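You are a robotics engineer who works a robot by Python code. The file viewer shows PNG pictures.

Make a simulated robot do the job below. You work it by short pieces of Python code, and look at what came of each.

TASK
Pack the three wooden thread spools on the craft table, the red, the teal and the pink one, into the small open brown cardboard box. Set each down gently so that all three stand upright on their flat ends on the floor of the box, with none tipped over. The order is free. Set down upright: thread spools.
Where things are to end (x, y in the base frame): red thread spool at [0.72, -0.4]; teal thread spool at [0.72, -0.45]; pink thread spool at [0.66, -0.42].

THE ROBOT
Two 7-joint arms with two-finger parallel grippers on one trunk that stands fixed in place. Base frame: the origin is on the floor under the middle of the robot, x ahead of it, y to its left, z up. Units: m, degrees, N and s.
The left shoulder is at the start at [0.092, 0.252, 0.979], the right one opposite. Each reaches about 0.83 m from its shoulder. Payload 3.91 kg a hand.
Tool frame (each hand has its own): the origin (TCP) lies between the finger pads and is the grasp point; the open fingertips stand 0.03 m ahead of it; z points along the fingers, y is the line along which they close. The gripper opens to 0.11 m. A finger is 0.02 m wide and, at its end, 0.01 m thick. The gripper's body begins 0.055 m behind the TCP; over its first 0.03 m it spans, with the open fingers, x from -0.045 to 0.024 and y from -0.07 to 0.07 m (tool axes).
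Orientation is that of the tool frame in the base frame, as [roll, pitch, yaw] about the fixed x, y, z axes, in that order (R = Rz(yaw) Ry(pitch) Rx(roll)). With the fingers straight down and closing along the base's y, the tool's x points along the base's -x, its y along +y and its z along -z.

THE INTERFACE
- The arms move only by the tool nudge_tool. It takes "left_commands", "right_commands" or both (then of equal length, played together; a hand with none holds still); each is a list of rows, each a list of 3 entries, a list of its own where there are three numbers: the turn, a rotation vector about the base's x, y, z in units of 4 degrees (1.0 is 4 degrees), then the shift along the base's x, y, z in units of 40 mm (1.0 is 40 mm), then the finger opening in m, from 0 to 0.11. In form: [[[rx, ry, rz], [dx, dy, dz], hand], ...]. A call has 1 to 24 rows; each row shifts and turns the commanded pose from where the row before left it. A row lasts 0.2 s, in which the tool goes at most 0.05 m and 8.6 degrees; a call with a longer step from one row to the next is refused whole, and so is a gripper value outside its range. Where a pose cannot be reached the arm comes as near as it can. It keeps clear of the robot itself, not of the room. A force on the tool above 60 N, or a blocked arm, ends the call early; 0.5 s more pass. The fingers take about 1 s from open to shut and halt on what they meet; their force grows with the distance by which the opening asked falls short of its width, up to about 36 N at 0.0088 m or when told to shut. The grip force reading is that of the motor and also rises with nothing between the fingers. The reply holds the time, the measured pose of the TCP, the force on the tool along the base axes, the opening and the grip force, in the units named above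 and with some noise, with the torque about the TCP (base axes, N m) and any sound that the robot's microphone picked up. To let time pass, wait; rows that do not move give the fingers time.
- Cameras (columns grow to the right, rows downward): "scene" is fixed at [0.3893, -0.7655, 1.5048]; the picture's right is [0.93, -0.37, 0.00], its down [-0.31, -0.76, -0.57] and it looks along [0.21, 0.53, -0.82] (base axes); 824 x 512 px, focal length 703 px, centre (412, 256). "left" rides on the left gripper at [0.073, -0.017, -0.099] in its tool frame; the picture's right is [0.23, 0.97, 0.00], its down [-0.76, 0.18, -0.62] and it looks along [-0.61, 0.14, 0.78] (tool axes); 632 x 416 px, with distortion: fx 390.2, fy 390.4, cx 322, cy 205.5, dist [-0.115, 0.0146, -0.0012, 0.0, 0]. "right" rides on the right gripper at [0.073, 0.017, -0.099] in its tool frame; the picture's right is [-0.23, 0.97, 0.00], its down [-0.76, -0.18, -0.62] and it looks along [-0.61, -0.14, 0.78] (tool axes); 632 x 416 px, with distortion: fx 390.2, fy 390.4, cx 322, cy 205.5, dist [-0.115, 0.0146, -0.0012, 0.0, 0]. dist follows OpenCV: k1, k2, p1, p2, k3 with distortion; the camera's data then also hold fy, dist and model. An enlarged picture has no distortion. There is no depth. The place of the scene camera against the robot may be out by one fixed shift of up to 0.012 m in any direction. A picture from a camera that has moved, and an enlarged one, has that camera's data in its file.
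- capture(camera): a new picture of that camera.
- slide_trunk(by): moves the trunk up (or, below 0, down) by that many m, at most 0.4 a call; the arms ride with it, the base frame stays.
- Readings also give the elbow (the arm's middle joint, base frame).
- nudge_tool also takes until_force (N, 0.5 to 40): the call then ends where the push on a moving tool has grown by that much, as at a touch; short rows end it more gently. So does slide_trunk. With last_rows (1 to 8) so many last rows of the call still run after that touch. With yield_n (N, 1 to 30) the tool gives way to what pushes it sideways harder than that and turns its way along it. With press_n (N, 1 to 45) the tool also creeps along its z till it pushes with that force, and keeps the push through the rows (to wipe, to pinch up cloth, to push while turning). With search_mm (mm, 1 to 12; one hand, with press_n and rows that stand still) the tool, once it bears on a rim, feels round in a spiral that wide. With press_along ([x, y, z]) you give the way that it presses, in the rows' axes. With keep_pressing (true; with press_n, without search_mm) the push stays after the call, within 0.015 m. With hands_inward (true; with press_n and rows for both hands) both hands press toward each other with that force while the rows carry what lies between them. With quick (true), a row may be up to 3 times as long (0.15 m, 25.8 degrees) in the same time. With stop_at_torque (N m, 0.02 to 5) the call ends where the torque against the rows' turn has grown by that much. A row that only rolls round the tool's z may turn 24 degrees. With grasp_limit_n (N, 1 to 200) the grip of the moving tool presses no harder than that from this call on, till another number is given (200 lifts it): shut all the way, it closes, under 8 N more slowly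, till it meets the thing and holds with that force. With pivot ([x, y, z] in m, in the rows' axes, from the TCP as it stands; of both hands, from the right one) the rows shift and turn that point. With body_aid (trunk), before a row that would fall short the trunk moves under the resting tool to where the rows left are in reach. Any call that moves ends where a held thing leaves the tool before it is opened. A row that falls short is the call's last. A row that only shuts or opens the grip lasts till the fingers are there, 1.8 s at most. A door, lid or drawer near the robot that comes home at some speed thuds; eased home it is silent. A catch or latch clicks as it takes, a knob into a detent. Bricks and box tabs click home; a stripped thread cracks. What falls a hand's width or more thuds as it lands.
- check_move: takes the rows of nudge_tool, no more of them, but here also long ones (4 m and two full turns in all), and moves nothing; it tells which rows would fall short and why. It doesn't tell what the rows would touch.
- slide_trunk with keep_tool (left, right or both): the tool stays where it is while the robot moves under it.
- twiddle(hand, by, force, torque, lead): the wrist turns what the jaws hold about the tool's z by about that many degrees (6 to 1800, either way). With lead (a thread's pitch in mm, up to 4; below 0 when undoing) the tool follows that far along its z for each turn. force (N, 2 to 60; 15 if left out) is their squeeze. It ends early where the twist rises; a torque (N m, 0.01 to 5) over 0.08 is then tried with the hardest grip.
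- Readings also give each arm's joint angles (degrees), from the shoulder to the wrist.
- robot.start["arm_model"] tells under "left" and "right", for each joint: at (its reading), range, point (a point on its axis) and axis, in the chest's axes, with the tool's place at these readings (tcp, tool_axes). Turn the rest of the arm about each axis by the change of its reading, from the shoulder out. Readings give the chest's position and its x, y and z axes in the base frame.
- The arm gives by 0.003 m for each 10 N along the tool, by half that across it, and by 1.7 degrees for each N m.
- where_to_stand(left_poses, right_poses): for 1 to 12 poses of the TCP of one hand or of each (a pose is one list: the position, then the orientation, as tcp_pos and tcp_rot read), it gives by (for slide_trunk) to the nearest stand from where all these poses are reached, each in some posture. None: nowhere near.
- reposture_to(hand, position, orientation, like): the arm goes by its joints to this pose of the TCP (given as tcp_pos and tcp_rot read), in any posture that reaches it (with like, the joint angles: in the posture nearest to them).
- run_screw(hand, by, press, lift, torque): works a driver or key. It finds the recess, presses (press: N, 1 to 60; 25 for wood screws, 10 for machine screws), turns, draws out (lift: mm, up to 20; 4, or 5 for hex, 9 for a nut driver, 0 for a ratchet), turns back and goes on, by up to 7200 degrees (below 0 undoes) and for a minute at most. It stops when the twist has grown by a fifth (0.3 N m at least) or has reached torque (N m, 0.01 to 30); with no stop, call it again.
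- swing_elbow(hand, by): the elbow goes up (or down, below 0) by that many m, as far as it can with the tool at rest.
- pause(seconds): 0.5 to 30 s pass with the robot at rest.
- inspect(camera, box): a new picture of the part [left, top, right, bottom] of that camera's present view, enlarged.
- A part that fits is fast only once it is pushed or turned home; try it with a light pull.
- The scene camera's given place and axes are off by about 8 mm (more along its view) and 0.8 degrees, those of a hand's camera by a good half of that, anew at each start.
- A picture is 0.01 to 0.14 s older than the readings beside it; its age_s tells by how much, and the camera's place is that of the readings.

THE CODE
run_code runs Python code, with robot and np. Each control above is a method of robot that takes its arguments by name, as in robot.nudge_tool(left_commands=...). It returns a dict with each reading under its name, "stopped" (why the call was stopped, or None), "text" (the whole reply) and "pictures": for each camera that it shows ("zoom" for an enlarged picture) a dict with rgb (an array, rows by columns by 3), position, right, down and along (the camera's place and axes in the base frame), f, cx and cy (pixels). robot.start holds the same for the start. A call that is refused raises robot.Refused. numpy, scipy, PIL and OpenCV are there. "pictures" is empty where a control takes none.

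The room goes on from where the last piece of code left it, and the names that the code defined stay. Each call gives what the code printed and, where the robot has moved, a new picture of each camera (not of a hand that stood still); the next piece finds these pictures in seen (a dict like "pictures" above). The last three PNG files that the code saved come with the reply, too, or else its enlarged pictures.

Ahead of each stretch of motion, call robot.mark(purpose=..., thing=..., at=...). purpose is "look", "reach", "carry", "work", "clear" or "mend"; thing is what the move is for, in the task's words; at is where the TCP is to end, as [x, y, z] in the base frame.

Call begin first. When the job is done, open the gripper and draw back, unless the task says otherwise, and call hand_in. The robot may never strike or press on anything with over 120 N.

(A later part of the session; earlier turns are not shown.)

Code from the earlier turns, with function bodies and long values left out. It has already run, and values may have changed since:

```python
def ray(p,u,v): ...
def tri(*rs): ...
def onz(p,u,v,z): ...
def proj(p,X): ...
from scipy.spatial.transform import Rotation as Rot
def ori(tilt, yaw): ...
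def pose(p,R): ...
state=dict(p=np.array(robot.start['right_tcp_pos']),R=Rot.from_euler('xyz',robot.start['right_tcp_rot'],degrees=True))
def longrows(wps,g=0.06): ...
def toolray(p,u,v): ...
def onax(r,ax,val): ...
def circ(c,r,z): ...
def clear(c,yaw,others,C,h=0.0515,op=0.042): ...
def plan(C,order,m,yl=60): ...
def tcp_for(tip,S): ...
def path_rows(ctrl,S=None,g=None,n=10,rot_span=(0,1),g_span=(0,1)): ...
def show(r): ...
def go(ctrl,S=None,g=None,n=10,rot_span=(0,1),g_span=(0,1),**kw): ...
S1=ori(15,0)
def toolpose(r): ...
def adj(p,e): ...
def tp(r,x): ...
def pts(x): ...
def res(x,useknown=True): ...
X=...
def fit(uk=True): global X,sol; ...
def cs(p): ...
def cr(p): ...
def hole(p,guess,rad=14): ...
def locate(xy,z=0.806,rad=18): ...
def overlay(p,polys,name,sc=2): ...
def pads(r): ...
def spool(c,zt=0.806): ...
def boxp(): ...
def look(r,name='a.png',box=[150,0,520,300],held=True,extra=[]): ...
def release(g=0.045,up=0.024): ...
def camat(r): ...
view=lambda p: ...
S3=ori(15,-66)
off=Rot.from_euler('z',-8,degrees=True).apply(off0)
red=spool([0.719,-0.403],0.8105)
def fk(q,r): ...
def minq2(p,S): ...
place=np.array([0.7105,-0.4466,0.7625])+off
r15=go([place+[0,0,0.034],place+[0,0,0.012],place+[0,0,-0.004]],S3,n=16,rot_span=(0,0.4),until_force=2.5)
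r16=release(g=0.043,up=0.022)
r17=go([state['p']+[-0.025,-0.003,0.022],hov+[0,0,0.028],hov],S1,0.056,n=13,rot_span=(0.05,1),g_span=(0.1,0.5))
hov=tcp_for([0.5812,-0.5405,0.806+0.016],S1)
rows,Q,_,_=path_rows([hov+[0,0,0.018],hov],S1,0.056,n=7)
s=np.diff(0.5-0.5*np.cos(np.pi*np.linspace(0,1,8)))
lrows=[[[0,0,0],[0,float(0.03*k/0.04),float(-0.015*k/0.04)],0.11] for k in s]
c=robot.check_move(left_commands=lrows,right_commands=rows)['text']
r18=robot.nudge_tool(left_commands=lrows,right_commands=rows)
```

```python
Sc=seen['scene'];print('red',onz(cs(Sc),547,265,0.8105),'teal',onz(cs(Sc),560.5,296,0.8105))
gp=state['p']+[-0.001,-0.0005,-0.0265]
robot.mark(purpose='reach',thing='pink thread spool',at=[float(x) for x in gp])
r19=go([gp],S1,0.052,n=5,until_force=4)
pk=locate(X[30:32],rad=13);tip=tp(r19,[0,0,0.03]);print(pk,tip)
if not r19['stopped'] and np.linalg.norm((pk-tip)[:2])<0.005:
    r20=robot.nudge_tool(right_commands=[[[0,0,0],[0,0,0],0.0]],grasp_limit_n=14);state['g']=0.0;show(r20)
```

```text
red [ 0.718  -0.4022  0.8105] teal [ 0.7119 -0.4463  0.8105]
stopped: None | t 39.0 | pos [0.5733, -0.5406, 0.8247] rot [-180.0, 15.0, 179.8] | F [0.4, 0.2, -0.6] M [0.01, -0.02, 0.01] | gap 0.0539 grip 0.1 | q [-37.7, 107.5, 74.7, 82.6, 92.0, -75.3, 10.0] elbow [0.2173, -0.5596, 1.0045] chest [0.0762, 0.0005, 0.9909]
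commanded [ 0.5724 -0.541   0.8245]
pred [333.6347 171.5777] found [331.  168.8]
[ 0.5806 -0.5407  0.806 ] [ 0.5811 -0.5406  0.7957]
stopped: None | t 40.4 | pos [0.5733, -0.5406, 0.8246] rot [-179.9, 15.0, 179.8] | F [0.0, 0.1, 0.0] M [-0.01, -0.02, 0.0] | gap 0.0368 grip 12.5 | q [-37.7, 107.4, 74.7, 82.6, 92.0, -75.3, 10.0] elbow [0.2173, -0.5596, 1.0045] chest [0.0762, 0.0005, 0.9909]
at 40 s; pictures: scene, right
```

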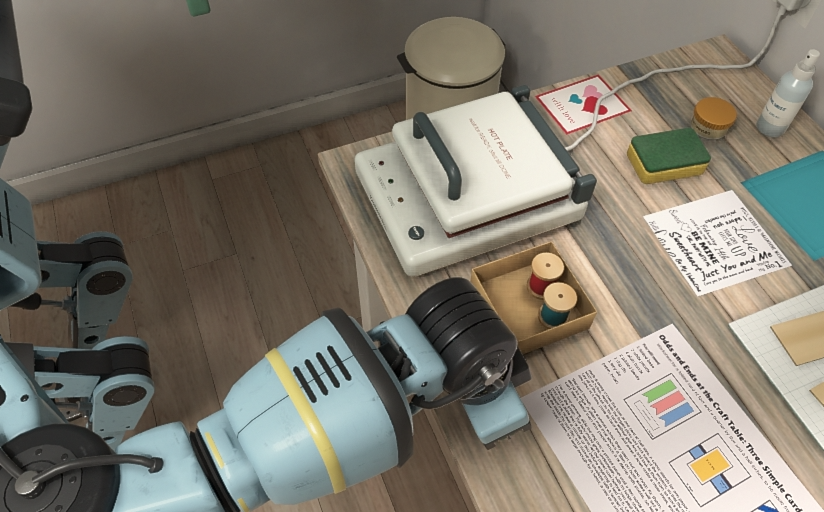

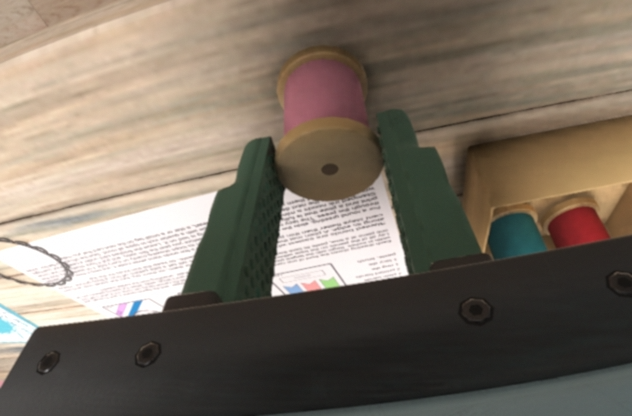

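```python
off=np.array(r20['right_tcp_pos'])-np.array([0.5810,-0.5406,0.7575])
place=np.array([0.6665,-0.419,0.7622])+off
over=place+[0,0,0.048]
robot.mark(purpose='carry',thing='pink thread spool',at=[float(x) for x in place])
r21=go([state['p']+[0,0,0.072],over+[0,0,0.018],over],n=13)
others=spool([0.718,-0.4025],0.8105)+spool([0.712,-0.4465],0.8105)
N1,N2=look(r21,box=[130,0,520,280],extra=others+[circ([0.6665,-0.419],0.0188,0.7625)])
```

```text
stopped: None | t 43.2 | pos [0.6613, -0.4162, 0.8776] rot [-179.9, 15.0, 179.8] | F [1.0, 1.2, -0.5] M [0.02, -0.03, 0.0] | gap 0.0368 grip 12.3 | q [-36.7, 128.3, 77.3, 72.7, 94.3, -79.3, 20.7] elbow [0.3131, -0.4953, 1.037] chest [0.0761, 0.0005, 0.9913]
commanded [ 0.6588 -0.419   0.8773]
spool bottom [ 0.669  -0.4162  0.8105]
at 43 s; pictures: scene, right, a.png, b.png
```

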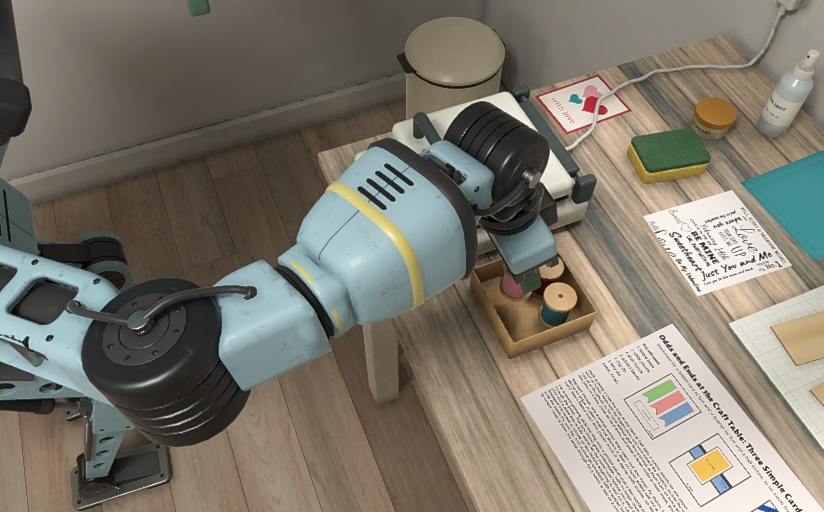

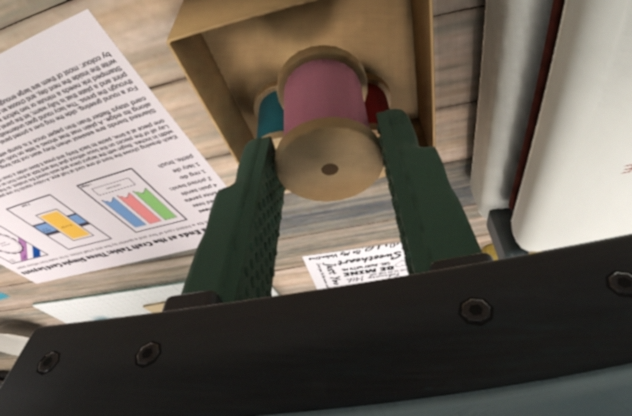

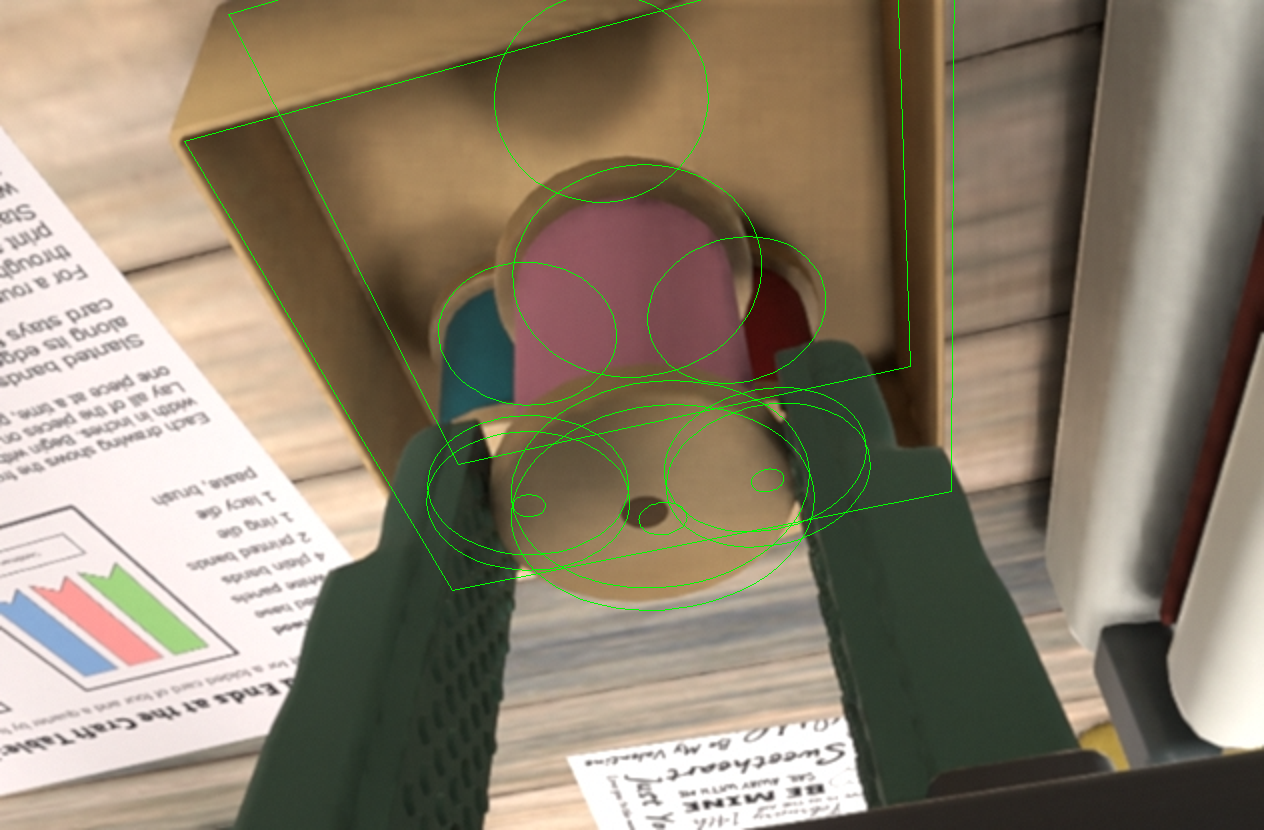

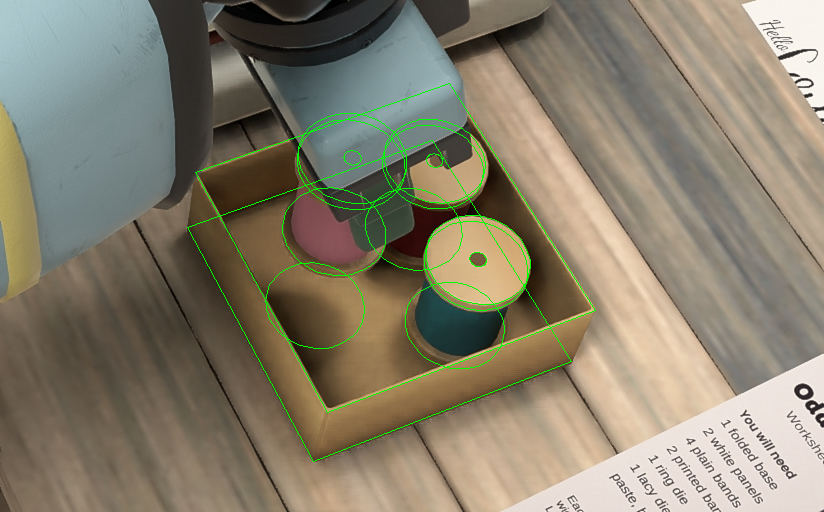

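```python
robot.mark(purpose='carry',thing='pink thread spool',at=[float(x) for x in place])
r22=go([place+[-0.0015,-0.001,-0.0045]],n=14,until_force=2.5)
print(np.array(r22['right_tcp_pos'])-off)
```

```text
time_s: 46.5
left_tcp_pos: [0.4234, -0.0547, 1.078]
left_tcp_rot: [180.0, 0.0, 180.0]
left_wrist_force: [-0.3, 0.1, 0.6]
left_moment: [0.0, 0.01, -0.04]
left_finger_gap: 0.1097
left_finger_force: 0.0
left_joint angles: [154.6, 0.1, -71.6, 77.6, -64.8, 111.9, -92.9]
left_elbow: [0.381, 0.2248, 1.1416]
right_tcp_pos: [0.6588, -0.4191, 0.8281]
right_tcp_rot: [-179.9, 15.0, 179.8]
right_wrist_force: [0.1, 0.2, 0.1]
right_moment: [0.02, -0.01, -0.02]
right_finger_gap: 0.0368
right_finger_force: 12.5
right_joint angles: [-41.6, 127.1, 77.0, 74.6, 92.1, -74.3, 21.8]
right_elbow: [0.3122, -0.4948, 1.0177]
right joints allow a turn about the tool's z of: [150.0, -190.0]
trunk travel left (down, up): [-0.238, 0.277]
chest position: [0.0761, 0.0005, 0.9909]
chest axes: [[0.8001, 0.0, -0.5998], [0.0, 1.0, 0.0], [0.5998, 0.0, 0.8001]]
stops so far: 2
stopped in row 13 (right hand): the force on the tool changed by as much as was asked; the commanded pose now lies on the row's line, as far along as the tool got
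stopped: stopped in row 13 (right hand): the force on the tool changed by as much as was asked; the commanded pose now lies on the row's line, as far along as the tool got | t 46.5 | pos [0.6588, -0.4191, 0.8281] rot [-179.9, 15.0, 179.8] | F [0.1, 0.2, 0.1] M [0.02, -0.01, -0.02] | gap 0.0368 grip 12.5 | q [-41.6, 127.1, 77.0, 74.6, 92.1, -74.3, 21.8] elbow [0.3122, -0.4948, 1.0177] chest [0.0761, 0.0005, 0.9909]
commanded [ 0.6573 -0.42    0.8248]
[ 0.6665 -0.4191  0.761 ]
at 46 s; pictures: scene, right
```

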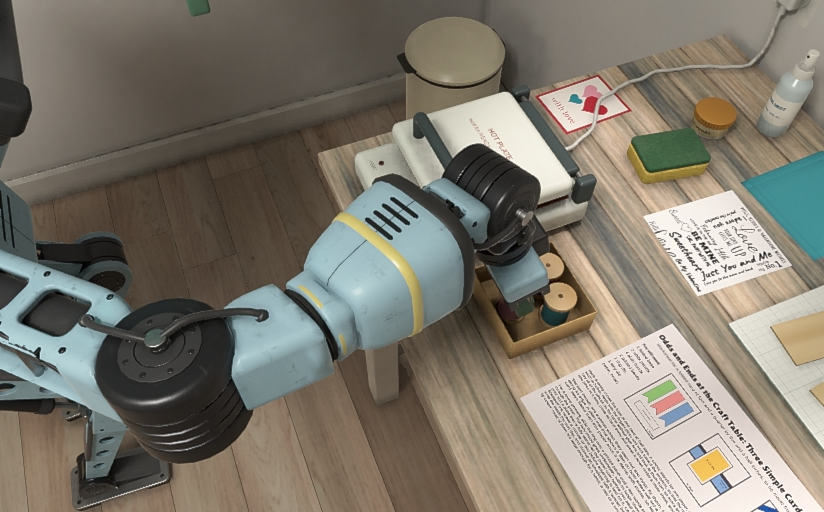

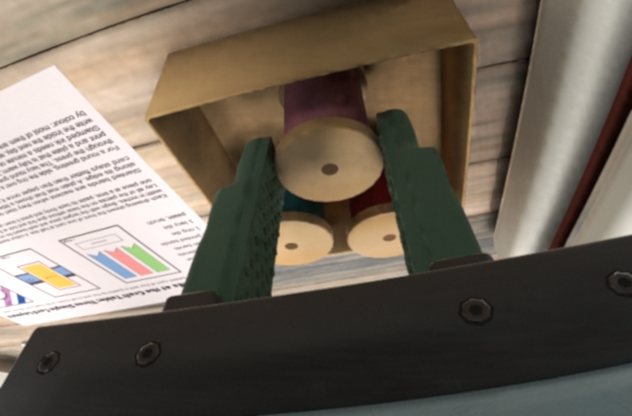

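```python
end=np.array([0.52,-0.40,0.95])
state['g']=0.046
rows,Q,_,_=path_rows([state['p']+[0,0,0.045],state['p']+[-0.01,0,0.09],end],S1,0.11,n=11,g_span=(0.25,0.9))
rows=[[[0,0,0],[0,0,0],0.046]]+rows
c=robot.check_move(right_commands=rows)['text'];print(c);assert 'every row' in c
robot.mark(purpose='clear',thing='pink thread spool',at=[float(x) for x in end])
r23=robot.nudge_tool(right_commands=rows);show(r23)
E1=robot.inspect(camera='scene',box=[450,230,620,370])['pictures']['zoom']
for n,xy in dict(red=[0.718,-0.4025],teal=[0.712,-0.4465],pink=[0.6665,-0.419]).items():
    p=cs(E1);uv=hole(p,proj(p,np.r_[xy,0.8105])[0],22);print(n,onz(p,*uv,0.8105))
```

```text
every row is in reach
stopped: None | t 49.4 | pos [0.5176, -0.4009, 0.952] rot [179.8, 14.7, 179.8] | F [0.0, -0.3, -0.4] M [0.0, 0.04, 0.02] | gap 0.1097 grip 0.0 | q [-22.5, 110.1, 80.1, 105.6, 96.5, -93.3, 35.6] elbow [0.2152, -0.5539, 1.0444] chest [0.0767, -0.0002, 0.9903]
red [ 0.719  -0.403   0.8105]
teal [ 0.712  -0.4464  0.8105]
pink [ 0.6672 -0.4192  0.8105]
at 49 s; pictures: scene, right, 135_zoom.png
```

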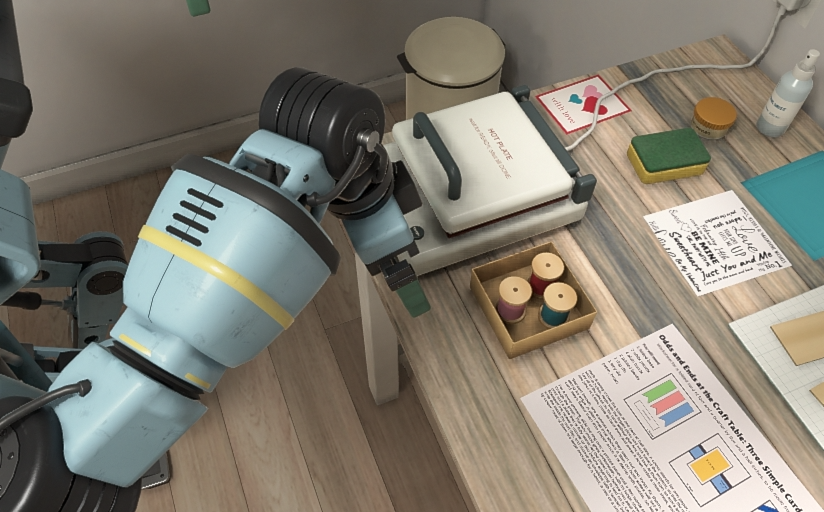

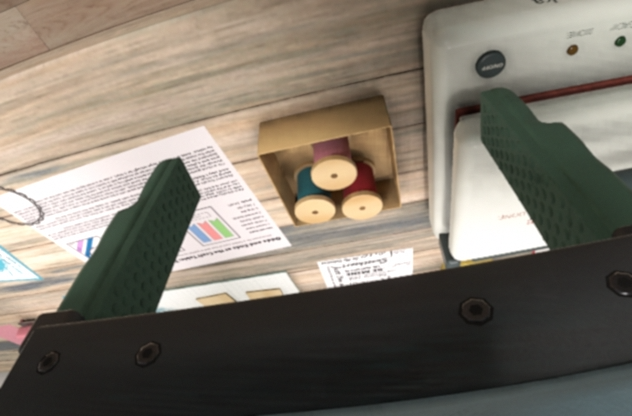

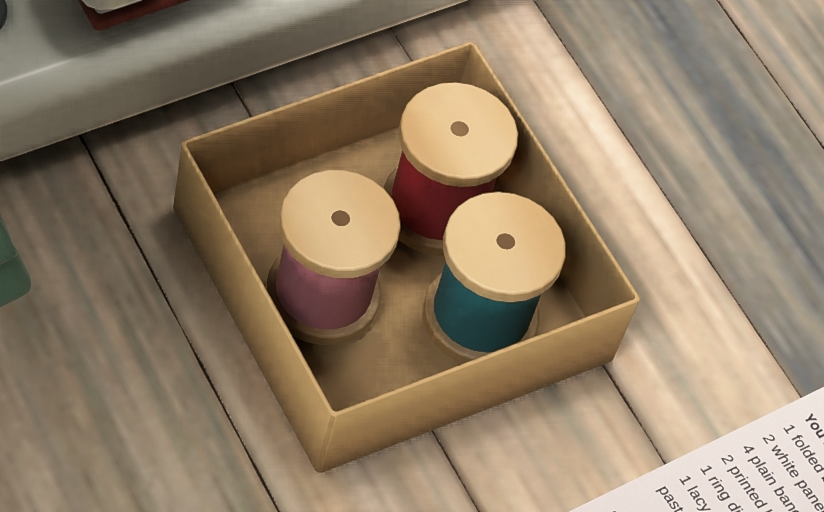

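Request:
hand_in()

```text
Handed in.
```

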